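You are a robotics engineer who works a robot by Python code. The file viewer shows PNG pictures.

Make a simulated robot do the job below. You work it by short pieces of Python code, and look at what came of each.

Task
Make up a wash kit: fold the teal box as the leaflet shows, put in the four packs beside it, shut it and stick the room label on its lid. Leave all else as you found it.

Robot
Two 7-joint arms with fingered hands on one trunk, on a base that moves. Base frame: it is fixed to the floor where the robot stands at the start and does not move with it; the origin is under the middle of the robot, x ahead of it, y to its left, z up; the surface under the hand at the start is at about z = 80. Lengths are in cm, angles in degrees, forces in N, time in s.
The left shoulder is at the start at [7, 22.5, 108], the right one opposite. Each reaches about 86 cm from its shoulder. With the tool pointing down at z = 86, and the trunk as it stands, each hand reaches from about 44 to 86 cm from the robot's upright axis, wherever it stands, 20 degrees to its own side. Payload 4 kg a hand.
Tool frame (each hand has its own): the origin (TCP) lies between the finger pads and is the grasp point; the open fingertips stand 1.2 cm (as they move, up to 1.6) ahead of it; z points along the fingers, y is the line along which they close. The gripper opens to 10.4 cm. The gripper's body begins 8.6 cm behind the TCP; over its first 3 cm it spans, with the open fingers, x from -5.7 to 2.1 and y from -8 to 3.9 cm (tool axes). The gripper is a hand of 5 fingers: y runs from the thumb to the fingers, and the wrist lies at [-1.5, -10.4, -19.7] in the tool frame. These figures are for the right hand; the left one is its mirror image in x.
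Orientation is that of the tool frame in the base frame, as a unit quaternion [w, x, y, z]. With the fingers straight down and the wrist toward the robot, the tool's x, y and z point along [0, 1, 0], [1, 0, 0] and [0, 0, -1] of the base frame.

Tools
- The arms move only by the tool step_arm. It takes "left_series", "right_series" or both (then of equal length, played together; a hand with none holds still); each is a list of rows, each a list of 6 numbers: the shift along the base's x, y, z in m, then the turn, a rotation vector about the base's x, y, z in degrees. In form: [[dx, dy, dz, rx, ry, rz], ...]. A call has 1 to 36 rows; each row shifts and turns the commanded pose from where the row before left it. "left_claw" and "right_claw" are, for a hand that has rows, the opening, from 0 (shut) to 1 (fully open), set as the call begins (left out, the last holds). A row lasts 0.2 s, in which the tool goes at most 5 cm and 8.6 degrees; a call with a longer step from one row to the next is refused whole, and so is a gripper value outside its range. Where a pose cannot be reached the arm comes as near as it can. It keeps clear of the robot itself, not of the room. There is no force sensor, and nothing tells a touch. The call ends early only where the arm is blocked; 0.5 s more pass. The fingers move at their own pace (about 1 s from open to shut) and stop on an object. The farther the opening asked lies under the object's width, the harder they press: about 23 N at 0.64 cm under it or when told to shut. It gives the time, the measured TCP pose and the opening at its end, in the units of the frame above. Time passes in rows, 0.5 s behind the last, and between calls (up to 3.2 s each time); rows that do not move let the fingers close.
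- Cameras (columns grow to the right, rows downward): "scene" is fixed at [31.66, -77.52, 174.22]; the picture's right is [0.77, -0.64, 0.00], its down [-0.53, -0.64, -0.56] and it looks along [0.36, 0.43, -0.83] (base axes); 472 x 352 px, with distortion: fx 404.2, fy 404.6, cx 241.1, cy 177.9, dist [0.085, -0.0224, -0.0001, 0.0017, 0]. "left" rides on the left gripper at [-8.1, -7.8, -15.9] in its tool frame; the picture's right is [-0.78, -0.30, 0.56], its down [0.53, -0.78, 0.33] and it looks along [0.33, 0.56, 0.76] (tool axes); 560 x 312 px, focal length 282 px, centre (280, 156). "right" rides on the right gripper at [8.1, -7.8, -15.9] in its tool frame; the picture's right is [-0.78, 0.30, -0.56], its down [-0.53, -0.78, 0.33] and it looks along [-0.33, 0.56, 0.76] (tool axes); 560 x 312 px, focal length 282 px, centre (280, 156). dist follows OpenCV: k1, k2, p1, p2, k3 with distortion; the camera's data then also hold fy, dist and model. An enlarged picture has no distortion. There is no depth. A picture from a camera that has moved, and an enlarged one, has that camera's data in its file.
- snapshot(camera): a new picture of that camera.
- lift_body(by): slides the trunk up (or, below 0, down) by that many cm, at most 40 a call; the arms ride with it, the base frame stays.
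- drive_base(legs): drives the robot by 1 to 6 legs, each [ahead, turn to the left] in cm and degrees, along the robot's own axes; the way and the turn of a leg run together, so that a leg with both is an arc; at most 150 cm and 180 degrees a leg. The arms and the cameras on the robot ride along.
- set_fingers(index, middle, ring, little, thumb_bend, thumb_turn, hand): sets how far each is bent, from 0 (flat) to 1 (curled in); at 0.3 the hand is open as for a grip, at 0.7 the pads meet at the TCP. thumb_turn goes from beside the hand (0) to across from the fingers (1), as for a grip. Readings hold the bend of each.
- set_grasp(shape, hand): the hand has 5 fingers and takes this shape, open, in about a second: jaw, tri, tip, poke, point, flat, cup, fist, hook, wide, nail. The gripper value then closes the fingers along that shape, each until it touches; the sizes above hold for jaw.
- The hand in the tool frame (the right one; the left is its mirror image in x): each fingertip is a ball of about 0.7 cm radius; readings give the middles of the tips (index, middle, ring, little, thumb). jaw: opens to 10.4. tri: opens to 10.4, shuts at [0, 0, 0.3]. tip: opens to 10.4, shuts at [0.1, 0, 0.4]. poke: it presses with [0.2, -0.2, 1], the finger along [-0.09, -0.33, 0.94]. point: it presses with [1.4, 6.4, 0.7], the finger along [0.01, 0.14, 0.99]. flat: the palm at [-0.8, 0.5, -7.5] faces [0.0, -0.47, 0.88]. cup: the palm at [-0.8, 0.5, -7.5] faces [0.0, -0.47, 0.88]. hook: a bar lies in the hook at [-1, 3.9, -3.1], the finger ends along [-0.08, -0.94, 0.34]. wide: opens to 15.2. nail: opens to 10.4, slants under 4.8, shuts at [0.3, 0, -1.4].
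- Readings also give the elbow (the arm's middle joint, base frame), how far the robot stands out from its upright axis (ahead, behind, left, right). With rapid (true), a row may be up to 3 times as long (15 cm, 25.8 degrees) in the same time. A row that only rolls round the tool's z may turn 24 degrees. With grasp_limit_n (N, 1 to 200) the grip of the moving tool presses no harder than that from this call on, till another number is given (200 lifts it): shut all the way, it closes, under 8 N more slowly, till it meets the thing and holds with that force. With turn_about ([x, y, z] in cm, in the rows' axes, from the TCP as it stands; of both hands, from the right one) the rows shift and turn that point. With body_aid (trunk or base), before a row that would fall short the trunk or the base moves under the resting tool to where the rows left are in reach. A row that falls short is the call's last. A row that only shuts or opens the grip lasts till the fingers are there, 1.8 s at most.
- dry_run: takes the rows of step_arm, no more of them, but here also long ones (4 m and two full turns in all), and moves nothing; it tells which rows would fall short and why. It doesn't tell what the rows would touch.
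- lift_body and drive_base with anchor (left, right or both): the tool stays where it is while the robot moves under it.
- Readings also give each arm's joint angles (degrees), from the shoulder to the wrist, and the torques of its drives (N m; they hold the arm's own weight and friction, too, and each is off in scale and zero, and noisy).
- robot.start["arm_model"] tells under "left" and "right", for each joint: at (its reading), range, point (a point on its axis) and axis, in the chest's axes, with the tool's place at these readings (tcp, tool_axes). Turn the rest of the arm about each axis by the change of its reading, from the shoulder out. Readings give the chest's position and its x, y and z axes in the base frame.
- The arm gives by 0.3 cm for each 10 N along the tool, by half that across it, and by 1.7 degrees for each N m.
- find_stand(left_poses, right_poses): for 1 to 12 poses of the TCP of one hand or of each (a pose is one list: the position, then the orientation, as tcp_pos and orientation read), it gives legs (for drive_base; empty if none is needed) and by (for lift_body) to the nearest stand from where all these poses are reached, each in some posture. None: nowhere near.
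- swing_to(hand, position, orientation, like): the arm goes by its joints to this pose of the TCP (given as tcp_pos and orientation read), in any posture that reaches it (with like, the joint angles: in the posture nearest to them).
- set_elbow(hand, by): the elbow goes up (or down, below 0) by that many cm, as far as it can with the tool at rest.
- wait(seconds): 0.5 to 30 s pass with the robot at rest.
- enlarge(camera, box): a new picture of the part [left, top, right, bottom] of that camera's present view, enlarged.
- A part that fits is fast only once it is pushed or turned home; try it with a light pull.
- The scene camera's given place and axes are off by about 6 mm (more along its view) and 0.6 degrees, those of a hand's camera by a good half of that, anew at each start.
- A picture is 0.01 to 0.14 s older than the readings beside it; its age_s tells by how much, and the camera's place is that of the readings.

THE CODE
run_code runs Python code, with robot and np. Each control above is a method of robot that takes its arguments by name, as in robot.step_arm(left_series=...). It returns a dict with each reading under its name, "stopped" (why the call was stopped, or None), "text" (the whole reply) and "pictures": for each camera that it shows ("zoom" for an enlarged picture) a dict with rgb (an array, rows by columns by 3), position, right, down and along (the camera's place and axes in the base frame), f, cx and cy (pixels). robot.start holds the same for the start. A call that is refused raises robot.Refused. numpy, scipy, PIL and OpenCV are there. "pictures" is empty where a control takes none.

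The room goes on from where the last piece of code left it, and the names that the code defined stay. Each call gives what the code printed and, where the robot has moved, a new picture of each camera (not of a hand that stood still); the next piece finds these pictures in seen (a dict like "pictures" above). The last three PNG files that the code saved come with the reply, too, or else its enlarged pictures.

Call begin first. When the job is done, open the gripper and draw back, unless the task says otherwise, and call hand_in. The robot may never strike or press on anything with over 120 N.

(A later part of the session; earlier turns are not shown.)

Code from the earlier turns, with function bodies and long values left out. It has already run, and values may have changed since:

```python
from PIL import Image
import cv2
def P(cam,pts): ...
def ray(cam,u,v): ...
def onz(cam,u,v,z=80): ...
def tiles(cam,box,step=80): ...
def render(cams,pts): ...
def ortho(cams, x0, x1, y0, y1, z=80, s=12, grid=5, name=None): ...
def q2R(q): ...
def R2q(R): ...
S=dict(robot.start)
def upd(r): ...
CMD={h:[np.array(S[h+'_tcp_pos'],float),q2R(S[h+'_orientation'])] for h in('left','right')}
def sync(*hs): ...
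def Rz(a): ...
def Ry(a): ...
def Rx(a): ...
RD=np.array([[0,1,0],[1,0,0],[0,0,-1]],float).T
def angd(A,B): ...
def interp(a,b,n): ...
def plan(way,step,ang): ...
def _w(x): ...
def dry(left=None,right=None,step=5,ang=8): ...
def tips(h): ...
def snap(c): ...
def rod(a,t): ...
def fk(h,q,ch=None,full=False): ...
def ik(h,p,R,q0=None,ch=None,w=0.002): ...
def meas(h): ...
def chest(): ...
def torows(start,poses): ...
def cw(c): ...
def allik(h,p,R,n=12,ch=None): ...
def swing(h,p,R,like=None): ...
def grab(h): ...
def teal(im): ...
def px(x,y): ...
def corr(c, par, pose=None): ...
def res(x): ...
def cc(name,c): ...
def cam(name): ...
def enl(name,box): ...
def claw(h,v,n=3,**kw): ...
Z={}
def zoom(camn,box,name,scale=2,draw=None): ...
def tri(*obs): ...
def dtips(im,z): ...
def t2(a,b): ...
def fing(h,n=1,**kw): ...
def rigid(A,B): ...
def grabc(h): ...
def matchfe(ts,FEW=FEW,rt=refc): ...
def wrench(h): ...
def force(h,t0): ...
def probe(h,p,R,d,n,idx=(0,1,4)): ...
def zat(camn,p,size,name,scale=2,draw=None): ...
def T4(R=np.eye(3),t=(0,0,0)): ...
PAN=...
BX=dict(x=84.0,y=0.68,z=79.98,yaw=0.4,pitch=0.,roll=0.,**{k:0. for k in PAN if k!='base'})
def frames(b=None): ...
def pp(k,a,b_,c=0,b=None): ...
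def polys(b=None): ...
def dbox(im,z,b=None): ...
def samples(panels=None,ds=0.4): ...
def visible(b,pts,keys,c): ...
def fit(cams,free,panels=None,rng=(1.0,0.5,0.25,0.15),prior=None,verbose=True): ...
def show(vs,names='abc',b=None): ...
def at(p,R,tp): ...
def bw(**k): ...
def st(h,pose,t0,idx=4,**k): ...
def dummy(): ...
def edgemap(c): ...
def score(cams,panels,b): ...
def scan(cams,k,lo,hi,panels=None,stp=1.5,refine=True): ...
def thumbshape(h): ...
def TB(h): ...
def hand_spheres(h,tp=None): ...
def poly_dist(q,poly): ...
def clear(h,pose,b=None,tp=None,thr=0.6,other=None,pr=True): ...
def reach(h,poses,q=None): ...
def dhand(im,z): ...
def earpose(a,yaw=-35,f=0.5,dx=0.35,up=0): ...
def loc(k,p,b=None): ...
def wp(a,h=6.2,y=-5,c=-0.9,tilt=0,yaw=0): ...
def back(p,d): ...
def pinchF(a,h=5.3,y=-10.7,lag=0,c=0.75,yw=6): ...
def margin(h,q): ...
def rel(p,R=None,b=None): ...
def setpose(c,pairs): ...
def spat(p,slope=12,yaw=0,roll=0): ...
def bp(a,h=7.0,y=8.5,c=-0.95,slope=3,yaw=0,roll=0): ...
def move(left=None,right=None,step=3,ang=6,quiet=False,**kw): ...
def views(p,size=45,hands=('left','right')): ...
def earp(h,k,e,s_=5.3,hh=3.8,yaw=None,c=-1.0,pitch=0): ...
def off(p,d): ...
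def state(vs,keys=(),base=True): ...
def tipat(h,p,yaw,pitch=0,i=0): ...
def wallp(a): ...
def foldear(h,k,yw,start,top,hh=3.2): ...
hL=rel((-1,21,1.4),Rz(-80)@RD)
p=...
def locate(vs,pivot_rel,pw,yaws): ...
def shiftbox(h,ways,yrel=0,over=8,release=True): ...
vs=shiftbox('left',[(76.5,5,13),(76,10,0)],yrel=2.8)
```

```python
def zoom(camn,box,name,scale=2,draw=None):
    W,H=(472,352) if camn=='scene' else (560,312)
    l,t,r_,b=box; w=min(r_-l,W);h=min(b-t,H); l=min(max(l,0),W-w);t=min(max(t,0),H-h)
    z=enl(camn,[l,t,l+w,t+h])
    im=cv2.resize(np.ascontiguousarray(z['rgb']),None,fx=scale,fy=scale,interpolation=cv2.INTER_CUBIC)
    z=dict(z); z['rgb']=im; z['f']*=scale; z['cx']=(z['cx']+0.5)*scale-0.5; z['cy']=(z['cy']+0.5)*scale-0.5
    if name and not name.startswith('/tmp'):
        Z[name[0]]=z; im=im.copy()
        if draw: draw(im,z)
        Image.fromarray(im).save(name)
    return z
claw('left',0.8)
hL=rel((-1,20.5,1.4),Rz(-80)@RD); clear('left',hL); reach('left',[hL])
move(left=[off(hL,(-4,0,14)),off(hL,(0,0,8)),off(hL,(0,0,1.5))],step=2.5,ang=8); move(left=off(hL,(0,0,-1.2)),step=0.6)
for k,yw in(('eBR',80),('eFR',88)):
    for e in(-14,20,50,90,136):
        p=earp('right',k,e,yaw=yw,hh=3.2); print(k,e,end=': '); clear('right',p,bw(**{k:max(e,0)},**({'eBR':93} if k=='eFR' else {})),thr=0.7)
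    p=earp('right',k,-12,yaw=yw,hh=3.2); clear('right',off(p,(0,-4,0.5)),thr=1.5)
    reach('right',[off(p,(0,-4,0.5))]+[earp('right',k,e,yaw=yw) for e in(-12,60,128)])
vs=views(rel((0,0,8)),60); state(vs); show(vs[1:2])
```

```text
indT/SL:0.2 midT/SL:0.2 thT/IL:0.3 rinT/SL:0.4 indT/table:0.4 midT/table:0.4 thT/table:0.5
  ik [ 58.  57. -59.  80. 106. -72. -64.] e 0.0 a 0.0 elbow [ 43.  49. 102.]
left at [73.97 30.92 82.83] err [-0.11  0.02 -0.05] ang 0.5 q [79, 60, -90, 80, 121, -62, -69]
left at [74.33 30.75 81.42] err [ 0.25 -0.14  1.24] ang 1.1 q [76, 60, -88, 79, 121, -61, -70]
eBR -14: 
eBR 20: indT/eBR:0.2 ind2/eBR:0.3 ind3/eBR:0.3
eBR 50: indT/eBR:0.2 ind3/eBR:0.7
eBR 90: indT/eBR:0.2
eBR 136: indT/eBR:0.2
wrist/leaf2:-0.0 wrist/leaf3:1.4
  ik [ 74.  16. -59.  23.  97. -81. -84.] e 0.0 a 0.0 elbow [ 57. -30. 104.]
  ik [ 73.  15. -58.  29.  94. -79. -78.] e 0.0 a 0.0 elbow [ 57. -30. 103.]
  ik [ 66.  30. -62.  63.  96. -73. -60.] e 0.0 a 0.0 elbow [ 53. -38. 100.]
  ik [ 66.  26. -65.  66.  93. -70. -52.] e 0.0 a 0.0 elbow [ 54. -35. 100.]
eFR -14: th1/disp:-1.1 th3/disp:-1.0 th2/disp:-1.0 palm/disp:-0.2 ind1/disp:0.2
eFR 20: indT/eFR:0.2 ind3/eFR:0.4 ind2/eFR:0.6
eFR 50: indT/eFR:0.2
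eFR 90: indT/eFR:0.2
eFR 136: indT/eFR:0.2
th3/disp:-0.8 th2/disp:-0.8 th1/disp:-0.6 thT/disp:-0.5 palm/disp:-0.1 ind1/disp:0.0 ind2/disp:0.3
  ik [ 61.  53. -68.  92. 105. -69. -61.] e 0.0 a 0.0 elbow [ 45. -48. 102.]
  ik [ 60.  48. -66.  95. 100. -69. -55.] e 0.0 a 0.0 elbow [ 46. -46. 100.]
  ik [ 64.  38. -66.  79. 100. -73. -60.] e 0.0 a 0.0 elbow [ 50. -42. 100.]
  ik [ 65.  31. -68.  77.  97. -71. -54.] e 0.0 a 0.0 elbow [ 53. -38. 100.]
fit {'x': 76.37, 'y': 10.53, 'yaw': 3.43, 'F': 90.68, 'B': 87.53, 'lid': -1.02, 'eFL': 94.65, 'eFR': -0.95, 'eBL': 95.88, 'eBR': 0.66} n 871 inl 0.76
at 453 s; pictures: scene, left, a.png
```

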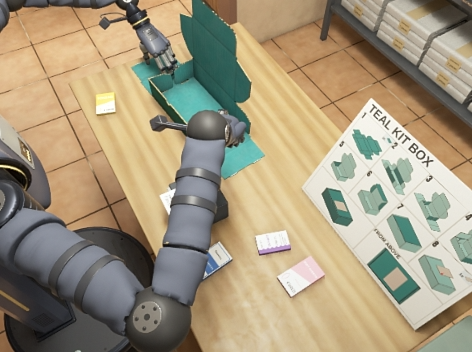

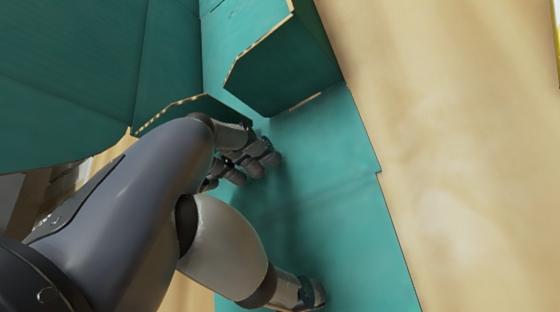

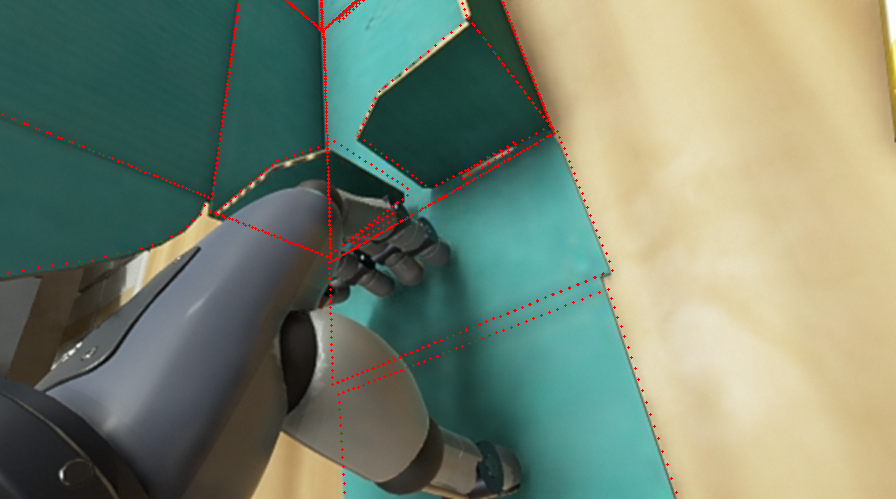

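```python
def foldear(h,k,yw,start,top,hh=3.2,pitch=lambda e:0,pre=(0,-3,1)):
    ep=lambda e:earp(h,k,e,yaw=yw,hh=hh,pitch=pitch(e)); sg=1 if h=='left' else -1
    p=ep(start-12)
    move(**{h:[off(p,pre),p]},step=1.5,quiet=True)
    move(**{h:[ep(e) for e in list(np.arange(start,top,10))+[top]]},step=0.7)
    BX[k]=top-4; vs=views(rel((0,8*sg,5)),55); state(vs,[(k,top-20,top+8),('B',78,96),('F',78,96)])
    move(**{h:[ep(e) for e in (top-12,110,95,80,68)]},step=0.8,quiet=True)
    move(**{h:off(CMD[h],(0,5*sg,2))},step=2,quiet=True)
    vs=views(rel((0,8*sg,5)),55); state(vs,[(k,60,110),('B',78,96),('F',78,96)]); return vs
p=earp('right','eBR',-12,yaw=80,hh=3.2)
for d in((-8,-6,10),(0,-3.5,5),(0,-3,1)): clear('right',off(p,d),thr=1.5)
move(right=[off(p,(-8,-6,10)),off(p,(0,-3.5,5))],step=2.5,ang=8)
vs=foldear('right','eBR',80,0,136)
for e,pt in((-14,30),(20,25),(50,15),(90,5),(136,0)):
    p=earp('right','eFR',e,yaw=88,hh=3.8,pitch=pt); print(e,end=': '); clear('right',p,bw(eFR=max(e,0)),thr=1.2)
p=earp('right','eFR',-14,yaw=88,hh=3.8,pitch=30); reach('right',[p]); clear('right',off(p,(0,0,6)),thr=1.2)
show(vs[:1])
```

```text
wrist/leaf2:1.0 indT/eBR:1.4
right at [ 87.42 -18.88  85.7 ] err [-0.1  -0.01  0.13] ang 0.3 q [81, 22, -77, 33, 113, -78, -77]
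right at [80.59 -7.61 80.73] err [ 0.24  0.07 -0.12] ang 0.6 q [76, 27, -84, 65, 108, -59, -55]
scan eBR 134.0 72.5/58.4 
scan B 82.5 36.1/23.6 
scan F 91.5 55.7/41.2 
fit {'x': 76.38, 'y': 10.42, 'yaw': 3.31, 'F': 90.75, 'B': 82.56, 'lid': -1.54, 'eFL': 92.49, 'eFR': 0.05, 'eBL': 94.11, 'eBR': 128.54} n 790 inl 0.85
scan eBR 100.5 81.0/41.4 
scan B 81.0 41.8/23.5 
scan F 91.5 49.8/37.9 
fit {'x': 76.32, 'y': 10.43, 'yaw': 3.27, 'F': 91.27, 'B': 80.7, 'lid': -0.5, 'eFL': 92.8, 'eFR': -0.03, 'eBL': 94.25, 'eBR': 99.16} n 899 inl 0.79
-14: th3/disp:-0.2 th2/disp:-0.2
20: indT/eFR:0.2 ind3/eFR:0.3 ind2/eFR:0.4
50: indT/eFR:0.2 ind3/eFR:0.6 ind2/eFR:0.9
90: indT/eFR:0.2 ind3/eFR:0.8
136: indT/eFR:0.2 ind3/eFR:0.7 ind2/eFR:1.0
  ik [ 89.  37. -93.  97.  93. -81. -32.] e 0.0 a 0.0 elbow [ 53. -41. 111.]
at 471 s; pictures: scene, right, a.png
```

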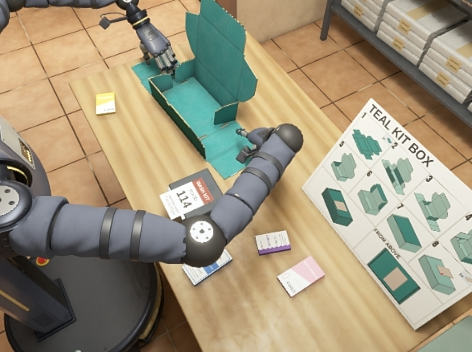

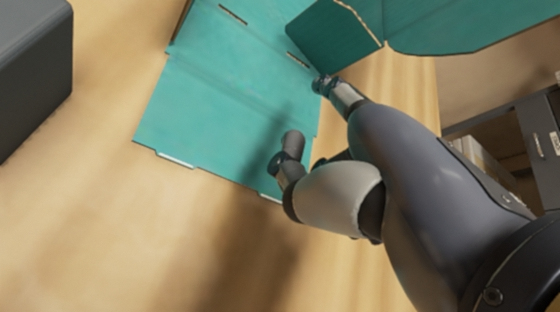

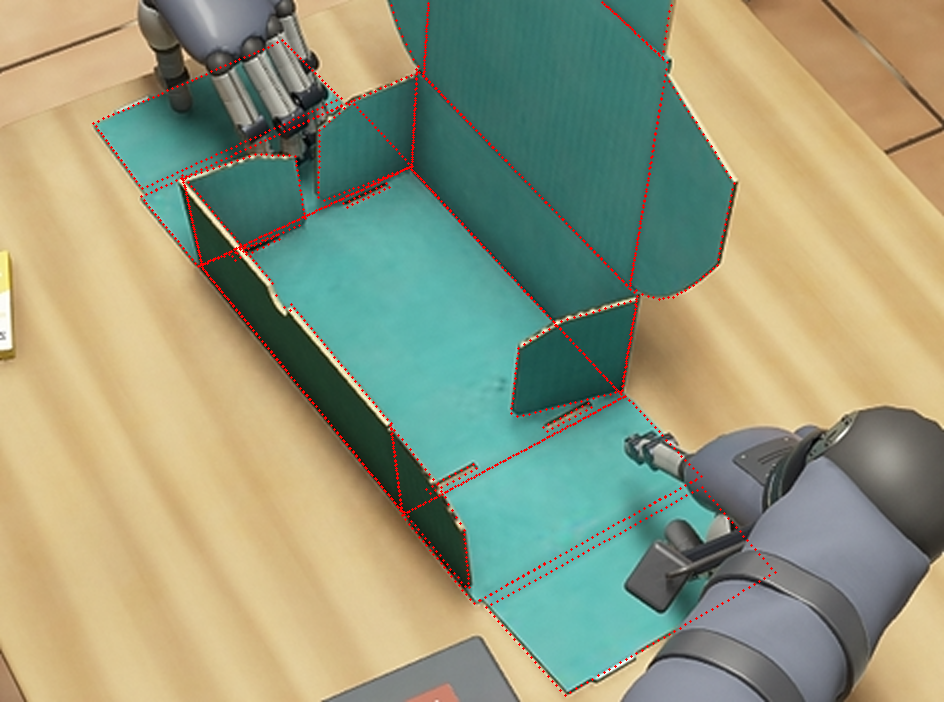

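```python
k='eFR'
def ep(e): return earp('right',k,e,s_=np.interp(e,[0,60],[4.3,5.3]),yaw=90,hh=np.interp(e,[0,90],[4.6,3.2]),pitch=np.interp(e,[-14,20,50,90,130],[36,28,15,5,0]))
for e in(-14,0,20,60,125): print(e,end=': '); clear('right',ep(e),bw(eFR=max(e,0)),thr=1.2)
p=ep(-14)
move(right=[off(CMD['right'],(-2,-1,7)),off(p,(0,0,6)),p],step=2,ang=6)
move(right=[ep(e) for e in list(range(0,121,10))+[124]],step=0.7)
BX[k]=120; vs=views(rel((0,-8,5)),55); state(vs,[(k,105,135),('B',75,96),('F',75,96)])
move(right=[ep(e) for e in (110,95,80,68)],step=0.8,quiet=True)
move(right=off(CMD['right'],(2,-4,3)),step=2,quiet=True)
vs=views(rel((0,-8,5)),55); state(vs,[(k,60,110),('B',75,96),('F',75,96)]); show(vs[:1])
```

```text
-14: ind2/eFR:1.1 ind3/eFR:1.1 indT/eFR:1.2
0: ind2/eFR:0.1 ind3/eFR:0.1 indT/eFR:0.2
20: indT/eFR:0.2 ind2/eFR:0.3 ind3/eFR:0.3
60: indT/eFR:0.2 ind3/eFR:0.7 ind2/eFR:1.1
125: indT/eFR:0.2 ind3/eFR:0.8
right at [ 69.7  -14.87  88.07] err [ 0.32  0.05 -0.22] ang 0.4 q [93, 32, -96, 95, 93, -85, -30]
right at [76.04 -8.99 80.53] err [ 0.07 -0.09 -0.23] ang 0.4 q [75, 32, -84, 74, 109, -64, -60]
scan eFR 123.0 57.6/32.4 
scan B 81.0 32.9/20.4 
scan F 87.0 54.0/37.9 
fit {'x': 76.36, 'y': 10.44, 'yaw': 3.37, 'F': 87.15, 'B': 81.27, 'lid': -1.3, 'eFL': 94.2, 'eFR': 119.41, 'eBL': 94.45, 'eBR': 98.33} n 825 inl 0.76
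scan eFR 88.5 70.7/22.8 
scan B 81.0 39.2/24.1 
scan F 85.5 56.3/37.2 
fit {'x': 76.38, 'y': 10.44, 'yaw': 3.36, 'F': 83.8, 'B': 79.86, 'lid': 1.04, 'eFL': 92.4, 'eFR': 83.5, 'eBL': 93.06, 'eBR': 98.1} n 861 inl 0.78
at 484 s; pictures: scene, right, a.png
```

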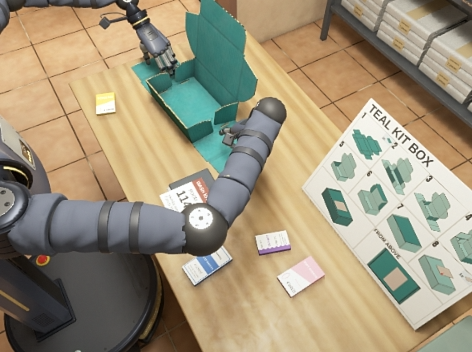

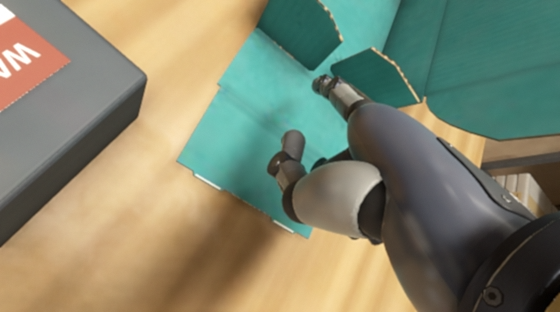

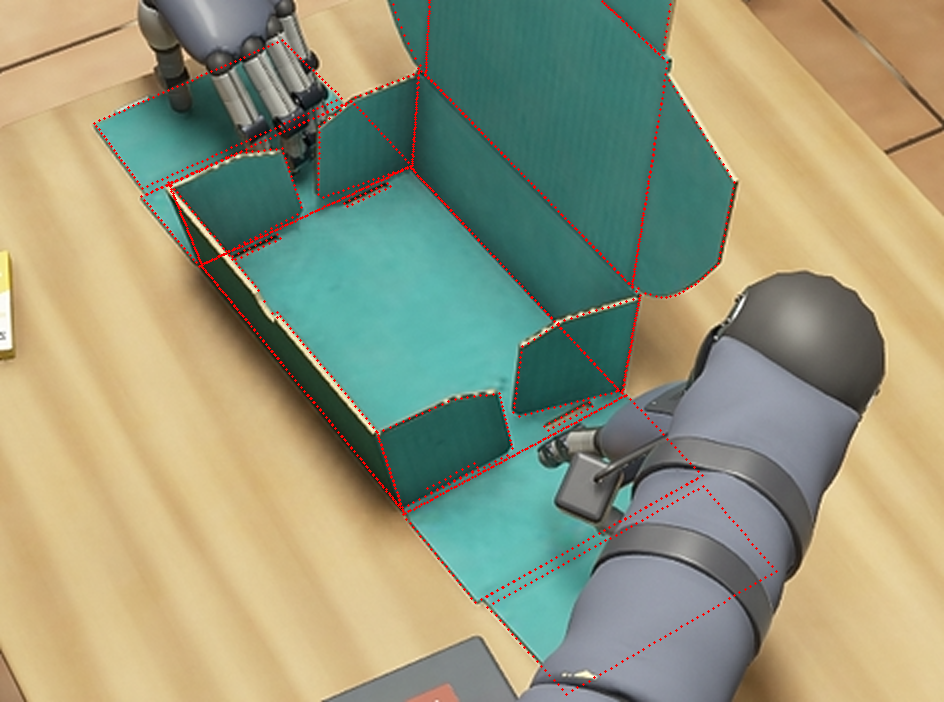

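```python
move(right=[ep(70)],step=1.5,quiet=True)
move(right=[ep(e) for e in (80,95,110,120,128,133)],step=0.7,quiet=True)
move(right=[ep(e) for e in (120,105,90,75,65)],step=0.8,quiet=True)
move(right=off(CMD['right'],(1,-2,7)),step=2,quiet=True)
# nudge back right ear outwards from inside
def np_(e,dz=0): return off(earp('right','eBR',e,s_=6.2,hh=5.0,yaw=80,c=0.8,pitch=45),(0,0,dz))
clear('right',np_(108),thr=0.8); clear('right',np_(90),bw(eBR=90),thr=0.8); reach('right',[np_(108)])
move(right=[np_(112,5),np_(112)],step=1.5,quiet=True)
move(right=[np_(100),np_(90)],step=0.4); move(right=[np_(105),np_(105,6)],step=1,quiet=True)
def wallpR(a): return tipat('right',pp('B',5.0,-10.3,-1.0,b=bw(B=a)),88)
p=wallpR(68); print('wall'); clear('right',p,thr=1); clear('right',off(p,(0,-10,1)),thr=1); reach('right',[off(p,(0,-10,1)),p,wallpR(88)])
vs=views(rel((0,-8,5)),55); state(vs,[('eFR',70,110),('eBR',70,110),('B',75,96),('F',75,96)]); show(vs[:1])
```

```text
palm/fR:0.3 lit1/fR:0.7
indT/eBR:-0.0 ind3/eBR:0.0 ind2/eBR:0.3
  ik [ 94.   0. -97.  45.  93. -94. -39.] e 0.0 a 0.0 elbow [ 59. -21. 113.]
right at [79.95 -8.95 90.96] err [ 0.27  0.09 -0.01] ang 0.3 q [96, 4, -100, 50, 96, -92, -38]
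wall
ind2/B:0.8 ind3/B:0.8 ind2/eBR:0.8 ind3/eBR:0.8 ind2/fR:0.9 ind1/fR:0.9
wrist/leaf3:-1.8
  ik [ 82.   9. -73.   7. 110. -84. -97.] e 1.0 a 3.1 elbow [ 58. -26. 107.]
  ik [ 80.   0. -67.   7. 103. -79. -90.] e 0.7 a 2.1 elbow [ 58. -21. 106.]
  ik [ 78.   4. -59.  17.  95. -82. -85.] e 0.0 a 0.0 elbow [ 58. -23. 105.]
scan eFR 91.0 73.4/31.4 
scan eBR 91.0 74.5/40.5 
scan B 79.5 32.2/21.5 
scan F 84.0 48.8/33.9 
fit {'x': 76.41, 'y': 10.48, 'yaw': 3.49, 'F': 82.84, 'B': 79.94, 'lid': 1.36, 'eFL': 92.16, 'eFR': 90.11, 'eBL': 92.54, 'eBR': 87.82} n 819 inl 0.80
at 499 s; pictures: scene, right, a.png
```

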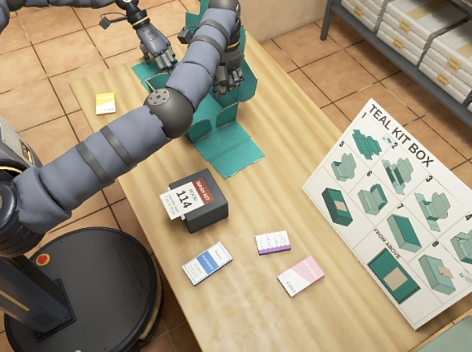

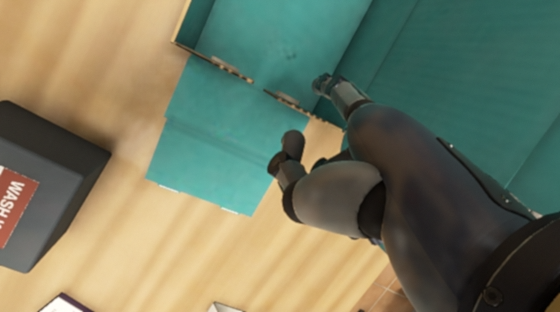

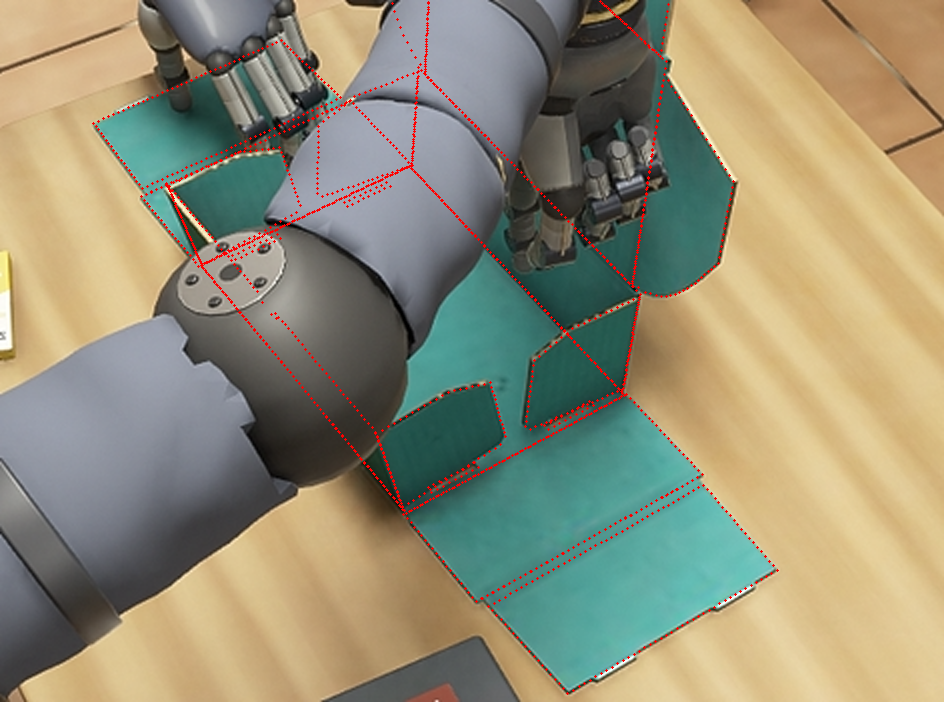

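```python
def eartop(k,a,dz=0,h='right'):
    sg=1 if k[-1]=='L' else -1; sy=sg if k[1]=='F' else -sg
    p=pp(k,4.3,7.05*sy,0.25,b=bw(**{k[1]:a}))+[0,0,0.72+dz]
    return tipat(h,p,-80*sg,pitch=-12)
for k in('eBR','eFR'): clear('right',eartop(k,90),bw(B=90,F=90),thr=0.8)
move(right=[off(CMD['right'],(-2,-3,1)),eartop('eBR',80,2.5)],step=2,ang=8)
move(right=eartop('eBR',88.5),step=0.4); move(right=eartop('eBR',88.5,2.5),step=1,quiet=True)
move(right=eartop('eFR',83,2.5),step=2,quiet=True)
move(right=eartop('eFR',90),step=0.4); move(right=[eartop('eFR',90,2.5),off(eartop('eFR',90,3),(2,-7,1))],step=1.5,quiet=True)
vs=views(rel((0,-4,8)),60); state(vs,[('B',75,96),('F',75,96)]); show(vs[:1])
```

```text
indT/eBR:-0.0 ind3/eBR:0.6
indT/eFR:-0.0 ind3/eFR:0.6
right at [82.27 -9.91 86.18] err [ 0.3  -0.06 -0.25] ang 0.6 q [74, 31, -75, 63, 118, -64, -64]
right at [80.95 -9.95 83.42] err [ 0.09 -0.03  0.02] ang 0.8 q [71, 32, -74, 66, 117, -61, -65]
right at [74.1  -9.91 83.28] err [ 0.13  0.21 -0.  ] ang 0.4 q [68, 43, -77, 87, 113, -53, -55]
scan B 85.5 51.3/27.8 
scan F 90.0 65.6/45.2 
fit {'x': 76.43, 'y': 10.54, 'yaw': 3.5, 'F': 87.67, 'B': 87.1, 'lid': -0.41, 'eFL': 93.68, 'eFR': 86.96, 'eBL': 94.67, 'eBR': 90.68} n 1065 inl 0.83
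at 510 s; pictures: scene, right, a.png
```

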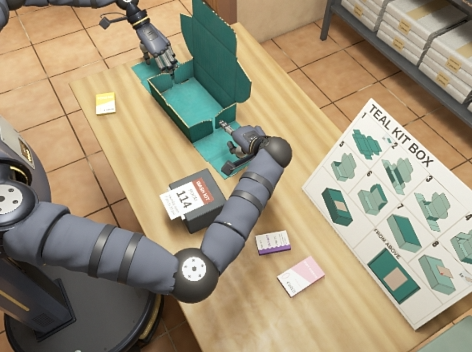

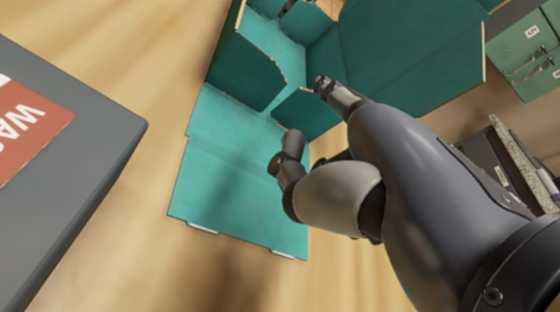

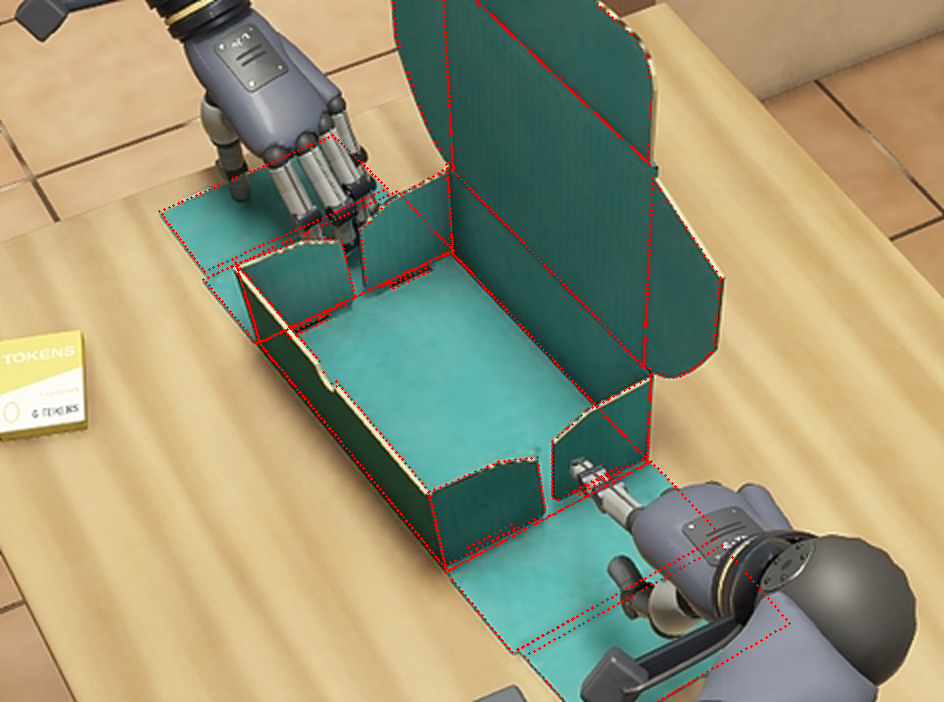

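```python
move(left=off(CMD['left'],(0,0,4)),right=off(CMD['right'],(0,-6,3)),step=1.5,quiet=True)
upd(robot.set_grasp(hand='right',shape='jaw')); claw('right',0.55,n=8); print(S['right_fingertips'])
def hside(sg): return 'left' if sg>0 else 'right'
def sidep(sg,p,pitch,tp,yaw=90):
    # p = (x_rel, distance out from the centre, height)
    return at(rel((p[0],sg*p[1],p[2])),Rz(BX['yaw']-sg*yaw)@Ry(pitch)@RD,tp)
def sb(sg,a,p_,i_): n='L' if sg>0 else 'R'; return bw(**{'S'+n:a,'P'+n:p_,'I'+n:i_})
def ipt(sg,a,p_,i_,h=4.8,c=-0.9):
    n='L' if sg>0 else 'R'; q=loc('base',pp('I'+n,h,0,c,b=sb(sg,a,p_,i_))); return abs(q[1]),q[2]
TH=np.array(S['right_fingertips'][4]); sg=-1
path=[(20,2,2,-50),(30,6,6,-48),(40,10,10,-42),(50,12,12,-33),(60,13,13,-24),(70,14,14,-14),(80,15,15,-6),(91,16,16,0)]
for y_ in(30,25): p=sidep(sg,(-0.5,y_,1.15),-50,TH); clear('right',p,sb(sg,16,0,0),thr=1); reach('right',[p])
for a,p_,i_,pt in path:
    p=sidep(sg,(-0.5,*ipt(sg,a,p_,i_)),pt,TH); print(a,np.round(ipt(sg,a,p_,i_),1),end=' '); clear('right',p,sb(sg,a,p_,i_),thr=0.8)
reach('right',[p]);
```

```text
[[0.55, 3.62, 0.35], [-1.1, 3.56, 0.47], [-2.7, 3.64, -0.01], [-4.19, 3.82, -1.22], [-0.01, -3.67, 0.23]]
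th3/table:0.5 th2/table:0.5 thT/table:0.5
  ik [ 49.  27. -28.  43. 124. -96. -94.] e 0.0 a 0.0 elbow [ 50. -36.  92.]
th3/table:0.5 th2/table:0.5 thT/table:0.5 th1/IR:0.6 th2/IR:0.7
  ik [ 46.  24. -28.  51. 123. -89. -91.] e 0.0 a 0.0 elbow [ 49. -35.  91.]
20 [24.6  4. ] th2/IR:0.1 thT/IR:0.1 th3/IR:0.4
30 [23.4  6.7] thT/IR:0.1 th3/IR:0.6
40 [21.5  9.1] thT/IR:0.1
50 [19.5 10.8] thT/IR:0.1
60 [17.3 11.9] thT/IR:0.1
70 [15.  12.7] thT/IR:0.1
80 [12.5 13. ] thT/IR:0.1
91 [ 9.9 12.7] thT/IR:0.1
  ik [ 83.  15. -74.  69. 103. -73. -43.] e 0.0 a 0.0 elbow [ 58. -29. 107.]
at 516 s; pictures: scene, right, left
```

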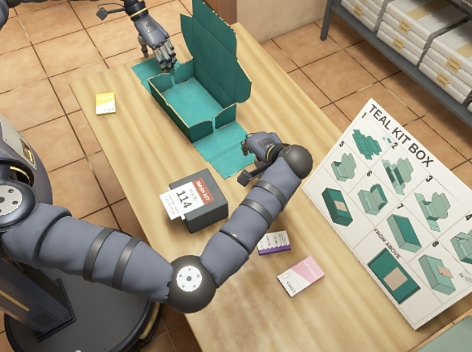

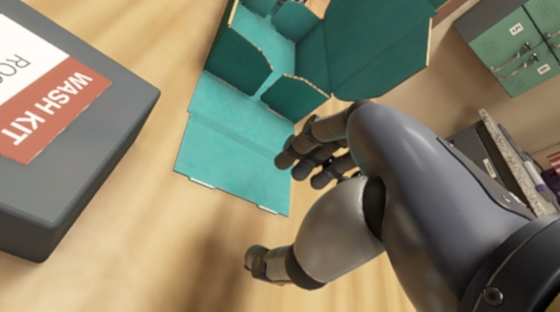

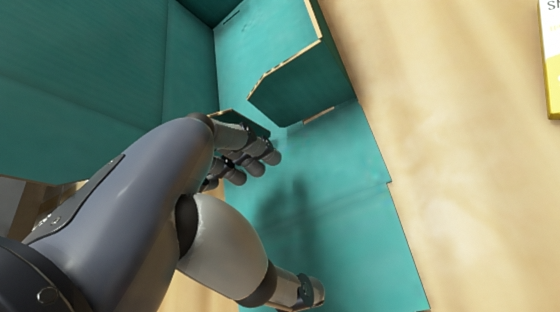

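```python
p=sidep(sg,(-0.5,30.5,1.25),-46,TH); clear('right',p,thr=1.5)
GP=np.array([-7.65+0.2,-3.5,5.5]); g=rel(GP,RD)
move(left=[off(CMD['left'],(-3,1,9)),rel((-9,4,14.5),Rz(-20)@RD)],right=[off(p,(0,0,6)),off(p,(0,0,1))],step=2.5,ang=7)
move(right=p,step=0.5)
claw('left',0.5); clear('left',g)
move(left=[back(g,6),g],step=2.5,ang=7,quiet=True)
claw('left',0,n=6,grasp_limit_n=20)
Rb=Rz(BX['yaw']); G0=g
G1=(g[0]+Rb@[0.3,0.8,2.6],Rb@Rx(-8)@Ry(3)@Rb.T@g[1])
move(left=G1,step=0.6)
vs=views(rel((0,-10,5)),60); show(vs[:1]+vs[2:])
```

```text
thT/table:0.6 th3/table:0.8 th2/table:0.8
left at [67.59 13.91 94.23] err [ 0.39 -0.07 -0.25] ang 0.6 q [98, 53, -93, 127, 64, -70, 62]
right at [ 77.88 -17.56  84.64] err [ 0.24 -0.   -0.39] ang 0.2 q [56, 34, -52, 46, 141, -88, -98]
right at [ 77.8  -17.63  83.7 ] err [ 0.16 -0.07 -0.33] ang 0.2 q [56, 33, -52, 44, 141, -89, -99]

left at [69.56  7.55 88.12] err [0.1  0.15 0.04] ang 0.3 q [88, 39, -95, 119, 52, -76, 92]
at 529 s; pictures: scene, right, left, a.png, b.png
```

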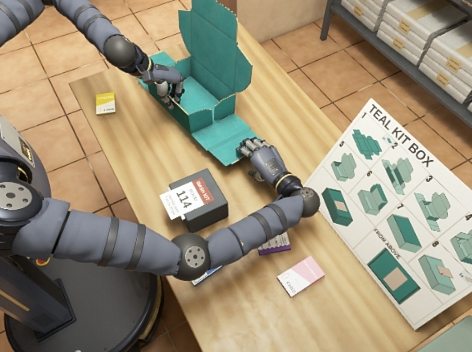

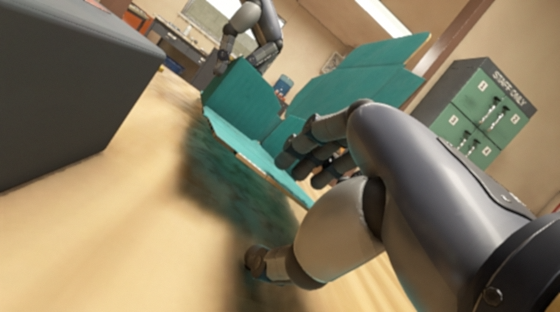

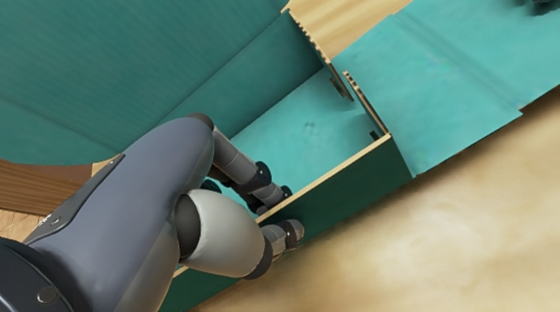

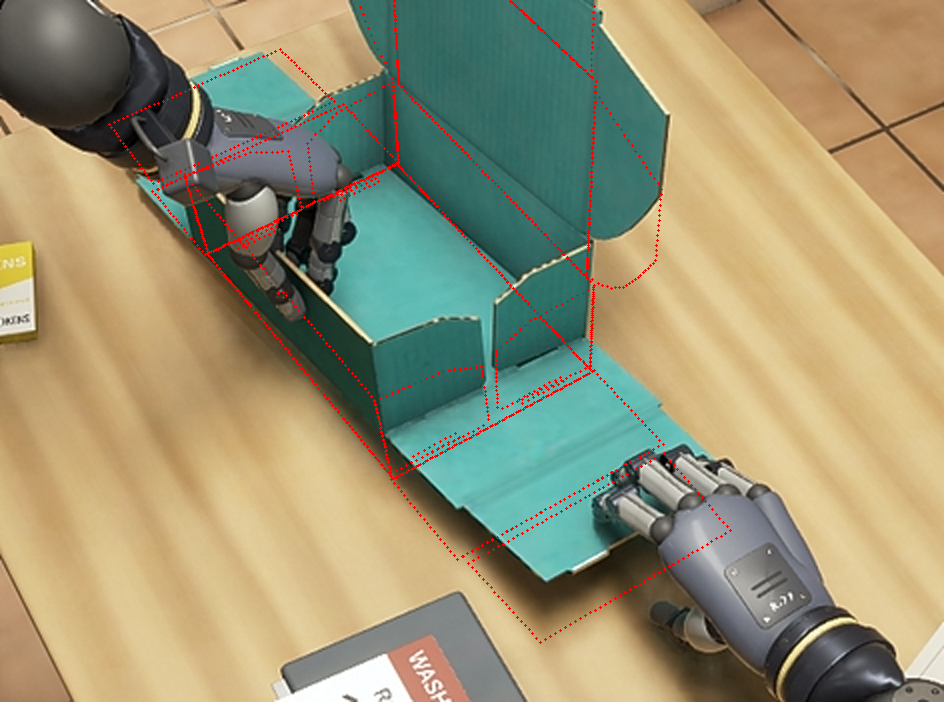

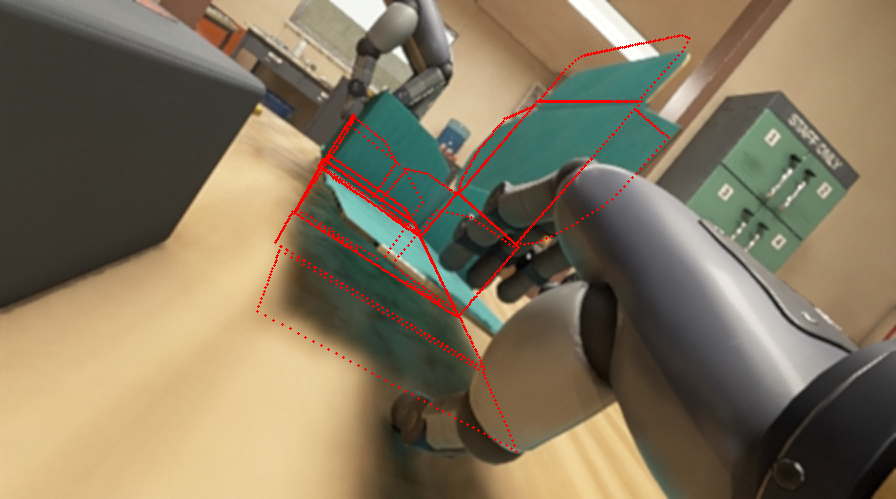

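```python
move(right=sidep(sg,(-0.5,25,1.3),-46,TH),step=1)
move(left=off(G0,(0,0,0.05)),step=0.6)
claw('left',0.5,n=5)
move(left=[back(G0,7),rel((-5,4,15),Rz(-45)@RD)],step=2.5,ang=8,quiet=True)
claw('left',0.55)
vs=views(rel((0,-5,6)),60); BX.update(SR=13); fit(vs,['x','y','yaw'],[k for k in PAN if k not in('SR','PR','IR')],rng=(1.2,.6,.3))
hI=rel((-1.2,4.4,1.4),Rz(-85)@RD); clear('left',hI,thr=1); clear('left',off(hI,(0,0,6)),thr=1)
move(left=[off(hI,(0,0,10)),off(hI,(0,0,1.5))],step=2,ang=8); move(left=off(hI,(0,0,-1.0)),step=0.6)
vs=views(rel((0,-8,6)),60); state(vs,[('B',75,96),('F',75,96)]); fit(vs,['SR','IR'],['SR','IR'],rng=(1.5,.8,.4,.2)); show(vs[:1])
```

```text
right at [ 77.53 -12.25  83.81] err [ 0.22 -0.18 -0.27] ang 0.3 q [53, 31, -51, 52, 139, -81, -96]
left at [69.1   6.67 85.5 ] err [-0.11  0.09 -0.03] ang 0.4 q [87, 32, -99, 118, 46, -84, 95]
fit {'x': 76.46, 'y': 11.89, 'yaw': 3.81} n 378 inl 0.40
indT/base:0.1 midT/base:0.3 thT/base:0.3 indT/table:0.3 thT/table:0.5 midT/table:0.5 rinT/base:0.6 ind3/base:0.9 rinT/table:0.9

left at [75.08 16.27 82.73] err [ 0.11  0.07 -0.15] ang 0.6 q [77, 46, -86, 84, 111, -58, -53]
left at [75.11 16.09 81.4 ] err [ 0.14 -0.11  1.02] ang 0.4 q [75, 45, -86, 83, 110, -57, -54]
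scan B 88.5 21.4/13.9 
scan F 94.5 30.0/25.7 
fit {'x': 76.82, 'y': 11.77, 'yaw': 4.8, 'F': 90.86, 'B': 88.24, 'lid': 1.91, 'eFL': 94.34, 'eFR': 89.6, 'eBL': 90.75, 'eBR': 98.17} n 457 inl 0.68
fit {'SR': 22.54, 'IR': -30.5} n 93 inl 0.56
at 542 s; pictures: scene, right, left, a.png
```

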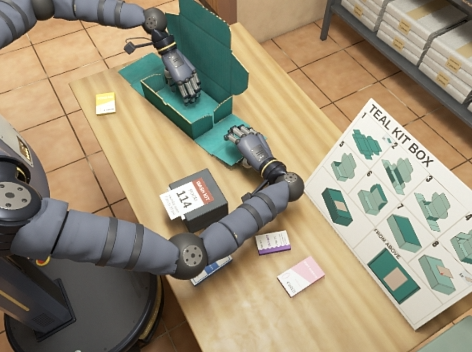

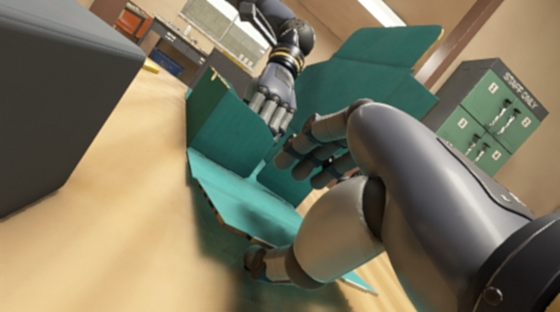

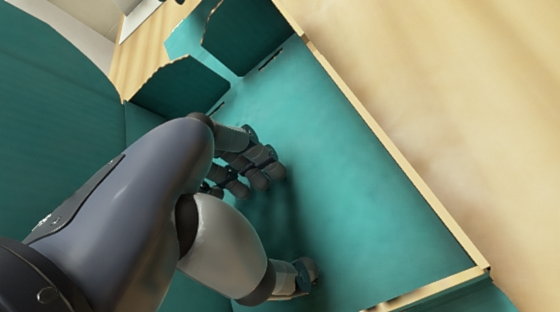

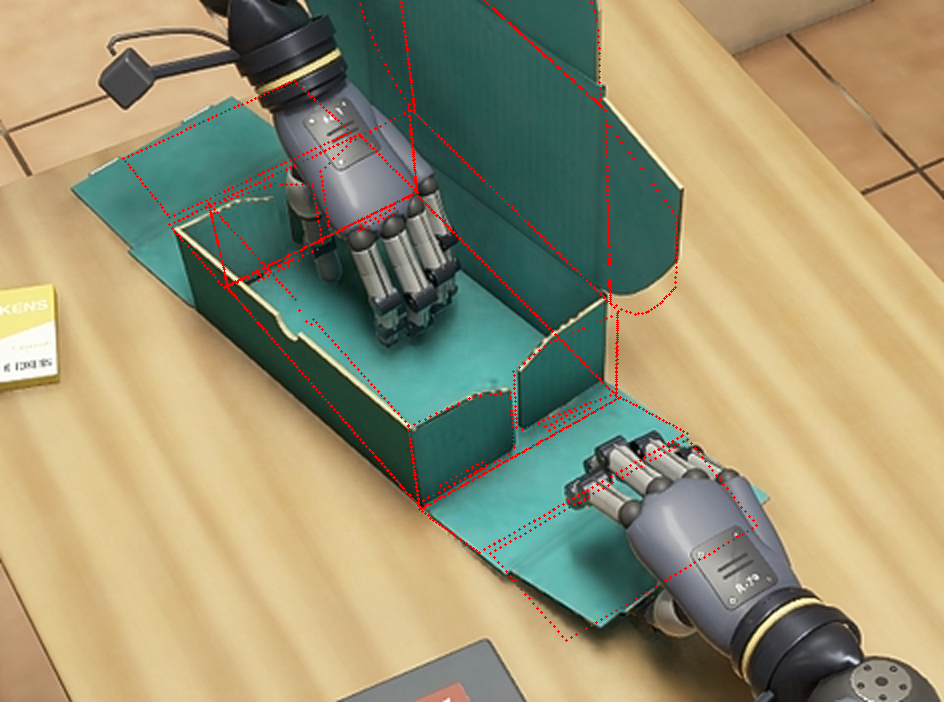

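```python
def relocate(vs,panels=None,d=2.5,dy=8,stp=0.25):
    panels=panels or list(PAN); b0=bw(x=0,y=0,yaw=0); F=frames(b0); sm=samples(panels,ds=0.7)
    W=np.array([(F[k]@a)[:3] for k,a,_ in sm]);D=np.array([(F[k]@t)[:3] for k,_,t in sm]); ka=np.array([s_[0] for s_ in sm])
    c=vs[0]; T=np.array([BX['x'],BX['y'],0]); vis=visible(BX,W@Rz(BX['yaw']).T+T,ka,c); W=W[vis];D=D[vis]
    h,w,_=c['rgb'].shape; em=edgemap(c); maps=[]
    for th in np.arange(0,180,15):
        t=np.array([np.cos(np.radians(th)),np.sin(np.radians(th))])
        m=sum(np.maximum(0,np.abs(-gx*t[1]+gy*t[0])-2*np.abs(gx*t[0]+gy*t[1])) for gx,gy in em)
        maps.append(cv2.GaussianBlur(cv2.dilate(np.minimum(m,50).astype(np.float32),np.ones((3,3))),(0,0),1.5))
    maps=np.array(maps); g=np.arange(-d,d+.01,stp); off_=np.array([(a,b_,0) for a in g for b_ in g]); best=(-1,)
    for yw in BX['yaw']+np.arange(-dy,dy+.01,0.8):
        Wn=W@Rz(yw).T+T; t=P(c,Wn+0.1*D@Rz(yw).T)-P(c,Wn); bi=np.round(np.degrees(np.arctan2(t[:,1],t[:,0]))/15).astype(int)%12
        uv=P(c,(off_[:,None]+Wn[None]).reshape(-1,3)).reshape(len(off_),-1,2).round().astype(int)
        ok=(uv[...,0]>=0)&(uv[...,0]<w)&(uv[...,1]>=0)&(uv[...,1]<h)
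        sc_=(maps[bi[None],np.clip(uv[...,1],0,h-1),np.clip(uv[...,0],0,w-1)]*ok).mean(1); j=sc_.argmax()
        if sc_[j]>best[0]: best=(sc_[j],yw,T+off_[j])
    BX.update(x=float(best[2][0]),y=float(best[2][1]),yaw=float(best[1])); print('reloc %.1f'%best[0],np.round([BX['x'],BX['y'],BX['yaw']],2))
BX.update(F=89,B=87.5,lid=0,eFL=93,eBL=93,eFR=89,eBR=90,SR=12,IR=0,PR=0)
NOR=[k for k in PAN if k not in('SR','PR','IR')]
relocate(vs,NOR); state(vs,[('B',75,96),('F',75,96)]); scan(vs,'SR',0,25,['SR','IR'],stp=1,refine=False); fit(vs,['SR','IR'],['SR','IR'],rng=(.6,.4,.2)); show(vs[:1])
print(loc('IR',tips('right')[4]))
```

```text
reloc 29.6 [75.57 12.27 12.  ]
scan B 87.0 48.2/19.9 
scan F 91.5 69.4/49.5 
fit {'x': 75.45, 'y': 12.32, 'yaw': 11.49, 'F': 91.06, 'B': 85.11, 'lid': 1.29, 'eFL': 93.71, 'eFR': 85.08, 'eBL': 91.01, 'eBR': 90.57} n 854 inl 0.77
scan SR 9.0 58.8/24.5 
fit {'SR': 6.18, 'IR': 5.53} n 165 inl 0.85
[ 6.41 -3.28 -1.23]
at 542 s; pictures: a.png
```

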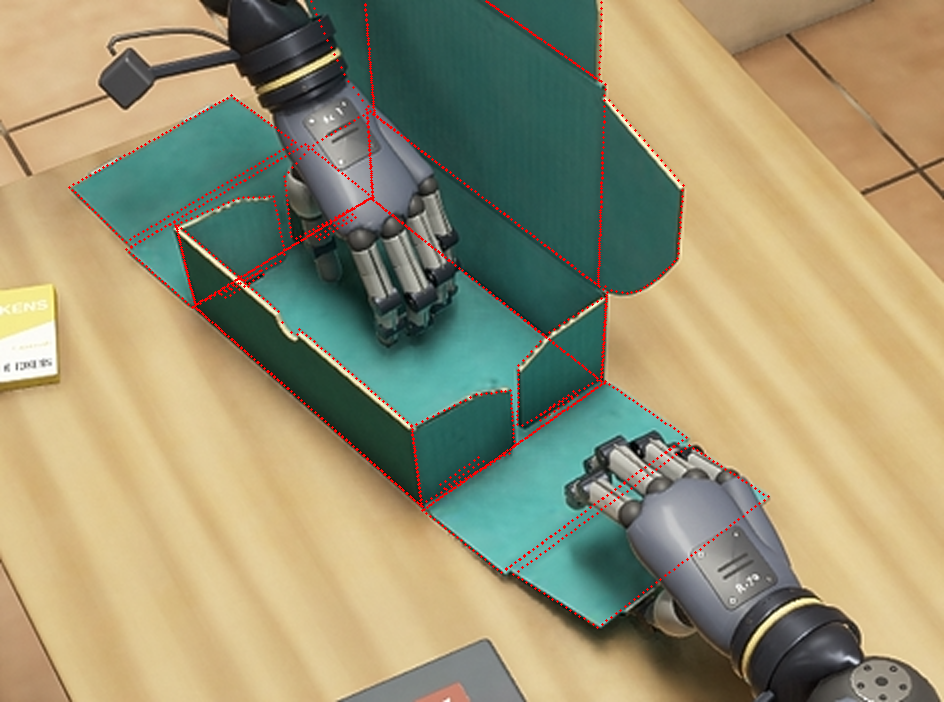

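```python
TH=np.array(S['right_fingertips'][4])
w=[sidep(sg,(-3,25.6,1.35),-46,TH,yaw=83),sidep(sg,(-2.8,24.9,2.2),-46,TH,yaw=83)]
for a,p_,i_,pt in path[:5]: w.append(sidep(sg,(-2.5,*ipt(sg,a,p_,i_)),max(pt,-46),TH,yaw=85))
reach('right',[w[0],w[3],w[-1]])
move(right=w,step=0.7,ang=3)
BX.update(SR=58,PR=10,IR=10)
vs=views(rel((0,-10,7)),55)
def sidefit(vs,n,lo,hi,rng=(1.0,.5,.25)):
    scan(vs,'S'+n,lo,hi,['S'+n],stp=1.5,refine=False)
    best=max(np.arange(-10,200,2.),key=lambda t:score(vs,['I'+n],bw(**{'P'+n:t/2,'I'+n:t/2}))); BX.update({'P'+n:best/2,'I'+n:best/2})
    fit(vs,['S'+n,'I'+n],['S'+n,'I'+n],rng=rng,verbose=False); t=BX['P'+n]+BX['I'+n]; BX.update({'P'+n:t/2,'I'+n:t/2}); print('side',n,'outer %.1f spine total %.1f'%(BX['S'+n],t))
sidefit(vs,'R',35,75); state(vs); show(vs[:1]); print(loc('IR',tips('right')[4]))
```

```text
ik [ 48.  23. -31.  50. 120. -88. -90.] e 0.0 a 0.0 elbow [ 50. -35.  92.]
  ik [ 50.  22. -29.  57. 118. -87. -82.] e 0.0 a 0.0 elbow [ 51. -34.  93.]
  ik [ 63.  23. -48.  72. 108. -77. -60.] e 0.0 a 0.0 elbow [ 54. -34.  99.]
right at [76.27 -1.89 93.49] err [ 0.18 -0.01 -0.19] ang 0.4 q [71, 28, -64, 72, 122, -69, -65]
scan SR 65.0 62.9/24.4 
side R outer 63.2 spine total 187.4
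fit {'x': 75.48, 'y': 12.33, 'yaw': 11.57, 'F': 90.46, 'B': 84.29, 'lid': 3.32, 'eFL': 95.21, 'eFR': 89.42, 'eBL': 90.39, 'eBR': 97.05} n 887 inl 0.80
[-5.29 -2.45  0.78]
at 548 s; pictures: scene, right, a.png
```

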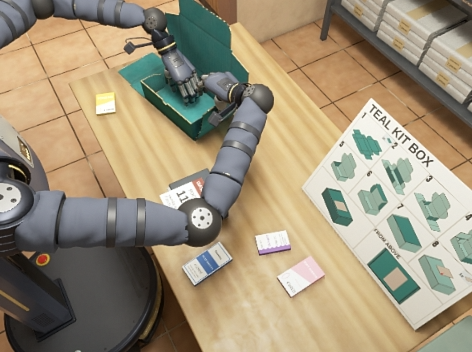

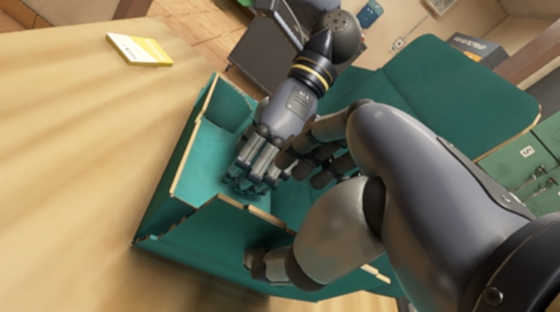

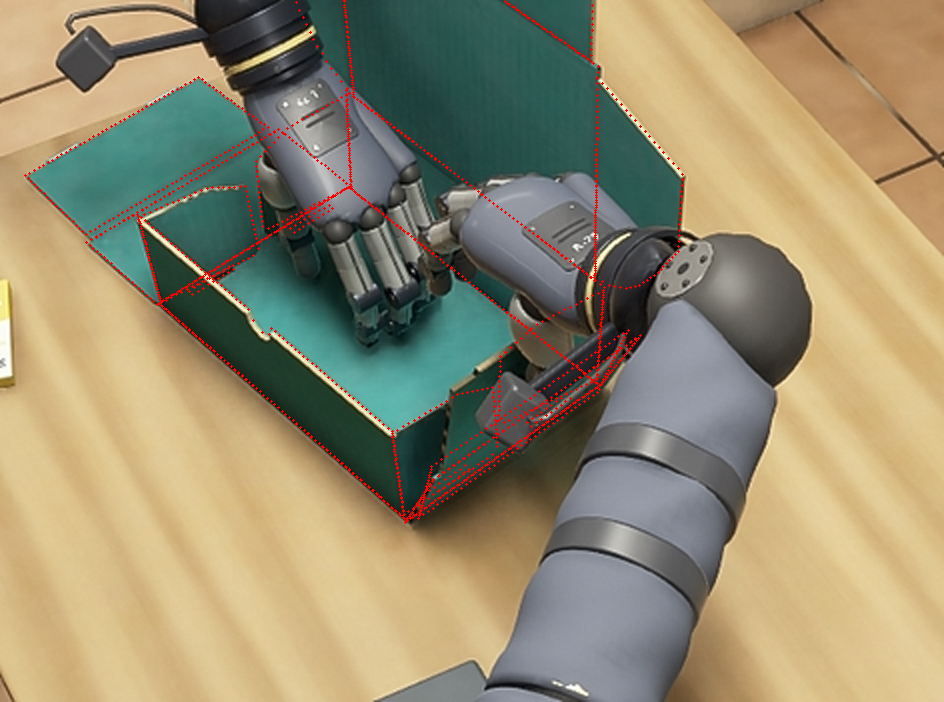

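```python
def sidefit(vs,n,lo,hi,tlo,thi,rng=(.6,.3,.2)):
    best=max(((a,t) for a in np.arange(lo,hi+.1,2.) for t in np.arange(tlo,thi+.1,3.)),key=lambda v:score(vs,['S'+n,'I'+n],bw(**{'S'+n:v[0],'P'+n:v[1]/2,'I'+n:v[1]/2})))
    BX.update({'S'+n:best[0],'P'+n:best[1]/2,'I'+n:best[1]/2})
    fit(vs,['S'+n,'I'+n],['S'+n,'I'+n],rng=rng,verbose=False); t=BX['P'+n]+BX['I'+n]; BX.update({'P'+n:t/2,'I'+n:t/2}); print('side',n,'outer %.1f spine total %.1f'%(BX['S'+n],t))
w=[sidep(sg,(-2.5,*ipt(sg,a,p_,i_)),pt,TH,yaw=85) for a,p_,i_,pt in path[5:]]
clear('right',w[-1],sb(sg,91,16,16),thr=1)
t0=wrench('right')[1]
for p in w: st('right',p,t0,step=0.7,ang=3)
vs=views(rel((0,-10,7)),55); sidefit(vs,'R',80,96,10,60); state(vs); show(vs[:1],'c')
w=[sidep(sg,(-2.5,*ipt(sg,a,p_,i_)),pt,TH,yaw=85) for a,p_,i_,pt in [(80,12,12,-6),(70,8,8,-12),(60,4,4,-20),(48,0,0,-28)]]
move(right=w,step=1,ang=4,quiet=True)
move(right=[off(CMD['right'],(0,-3,4.5)),off(CMD['right'],(0,-8,7))],step=1.5)
vs=views(rel((0,-10,7)),55); sidefit(vs,'R',40,75,-6,30); state(vs); show(vs[:1]+vs[2:])
```

```text
thT/IR:0.1
err [ 0.14  0.03 -0.22] tip [76.16 -2.87 92.45] F [-0.8  0.3 -1.4]
err [ 0.2   0.15 -0.3 ] tip [75.73 -0.17 92.62] F [-1.2  1.2 -1.2]
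err [ 0.12 -0.01 -0.2 ] tip [75.15  1.95 92.35] F [-1.4 -1.6 -0.4]
side R outer 88.3 spine total 34.9
fit {'x': 75.45, 'y': 12.22, 'yaw': 11.4, 'F': 90.81, 'B': 85.35, 'lid': 2.32, 'eFL': 95.81, 'eFR': 96.46, 'eBL': 90.74, 'eBR': 99.81} n 681 inl 0.80
right at [ 78.56 -14.16  98.09] err [ 0.07 -0.11  0.02] ang 0.3 q [74, 36, -59, 61, 130, -84, -74]
side R outer 60.2 spine total 1.0
fit {'x': 75.55, 'y': 12.29, 'yaw': 11.66, 'F': 90.28, 'B': 85.24, 'lid': 2.94, 'eFL': 98.99, 'eFR': 90.29, 'eBL': 90.41, 'eBR': 92.22} n 856 inl 0.76
at 557 s; pictures: scene, right, c.png, a.png, b.png
```

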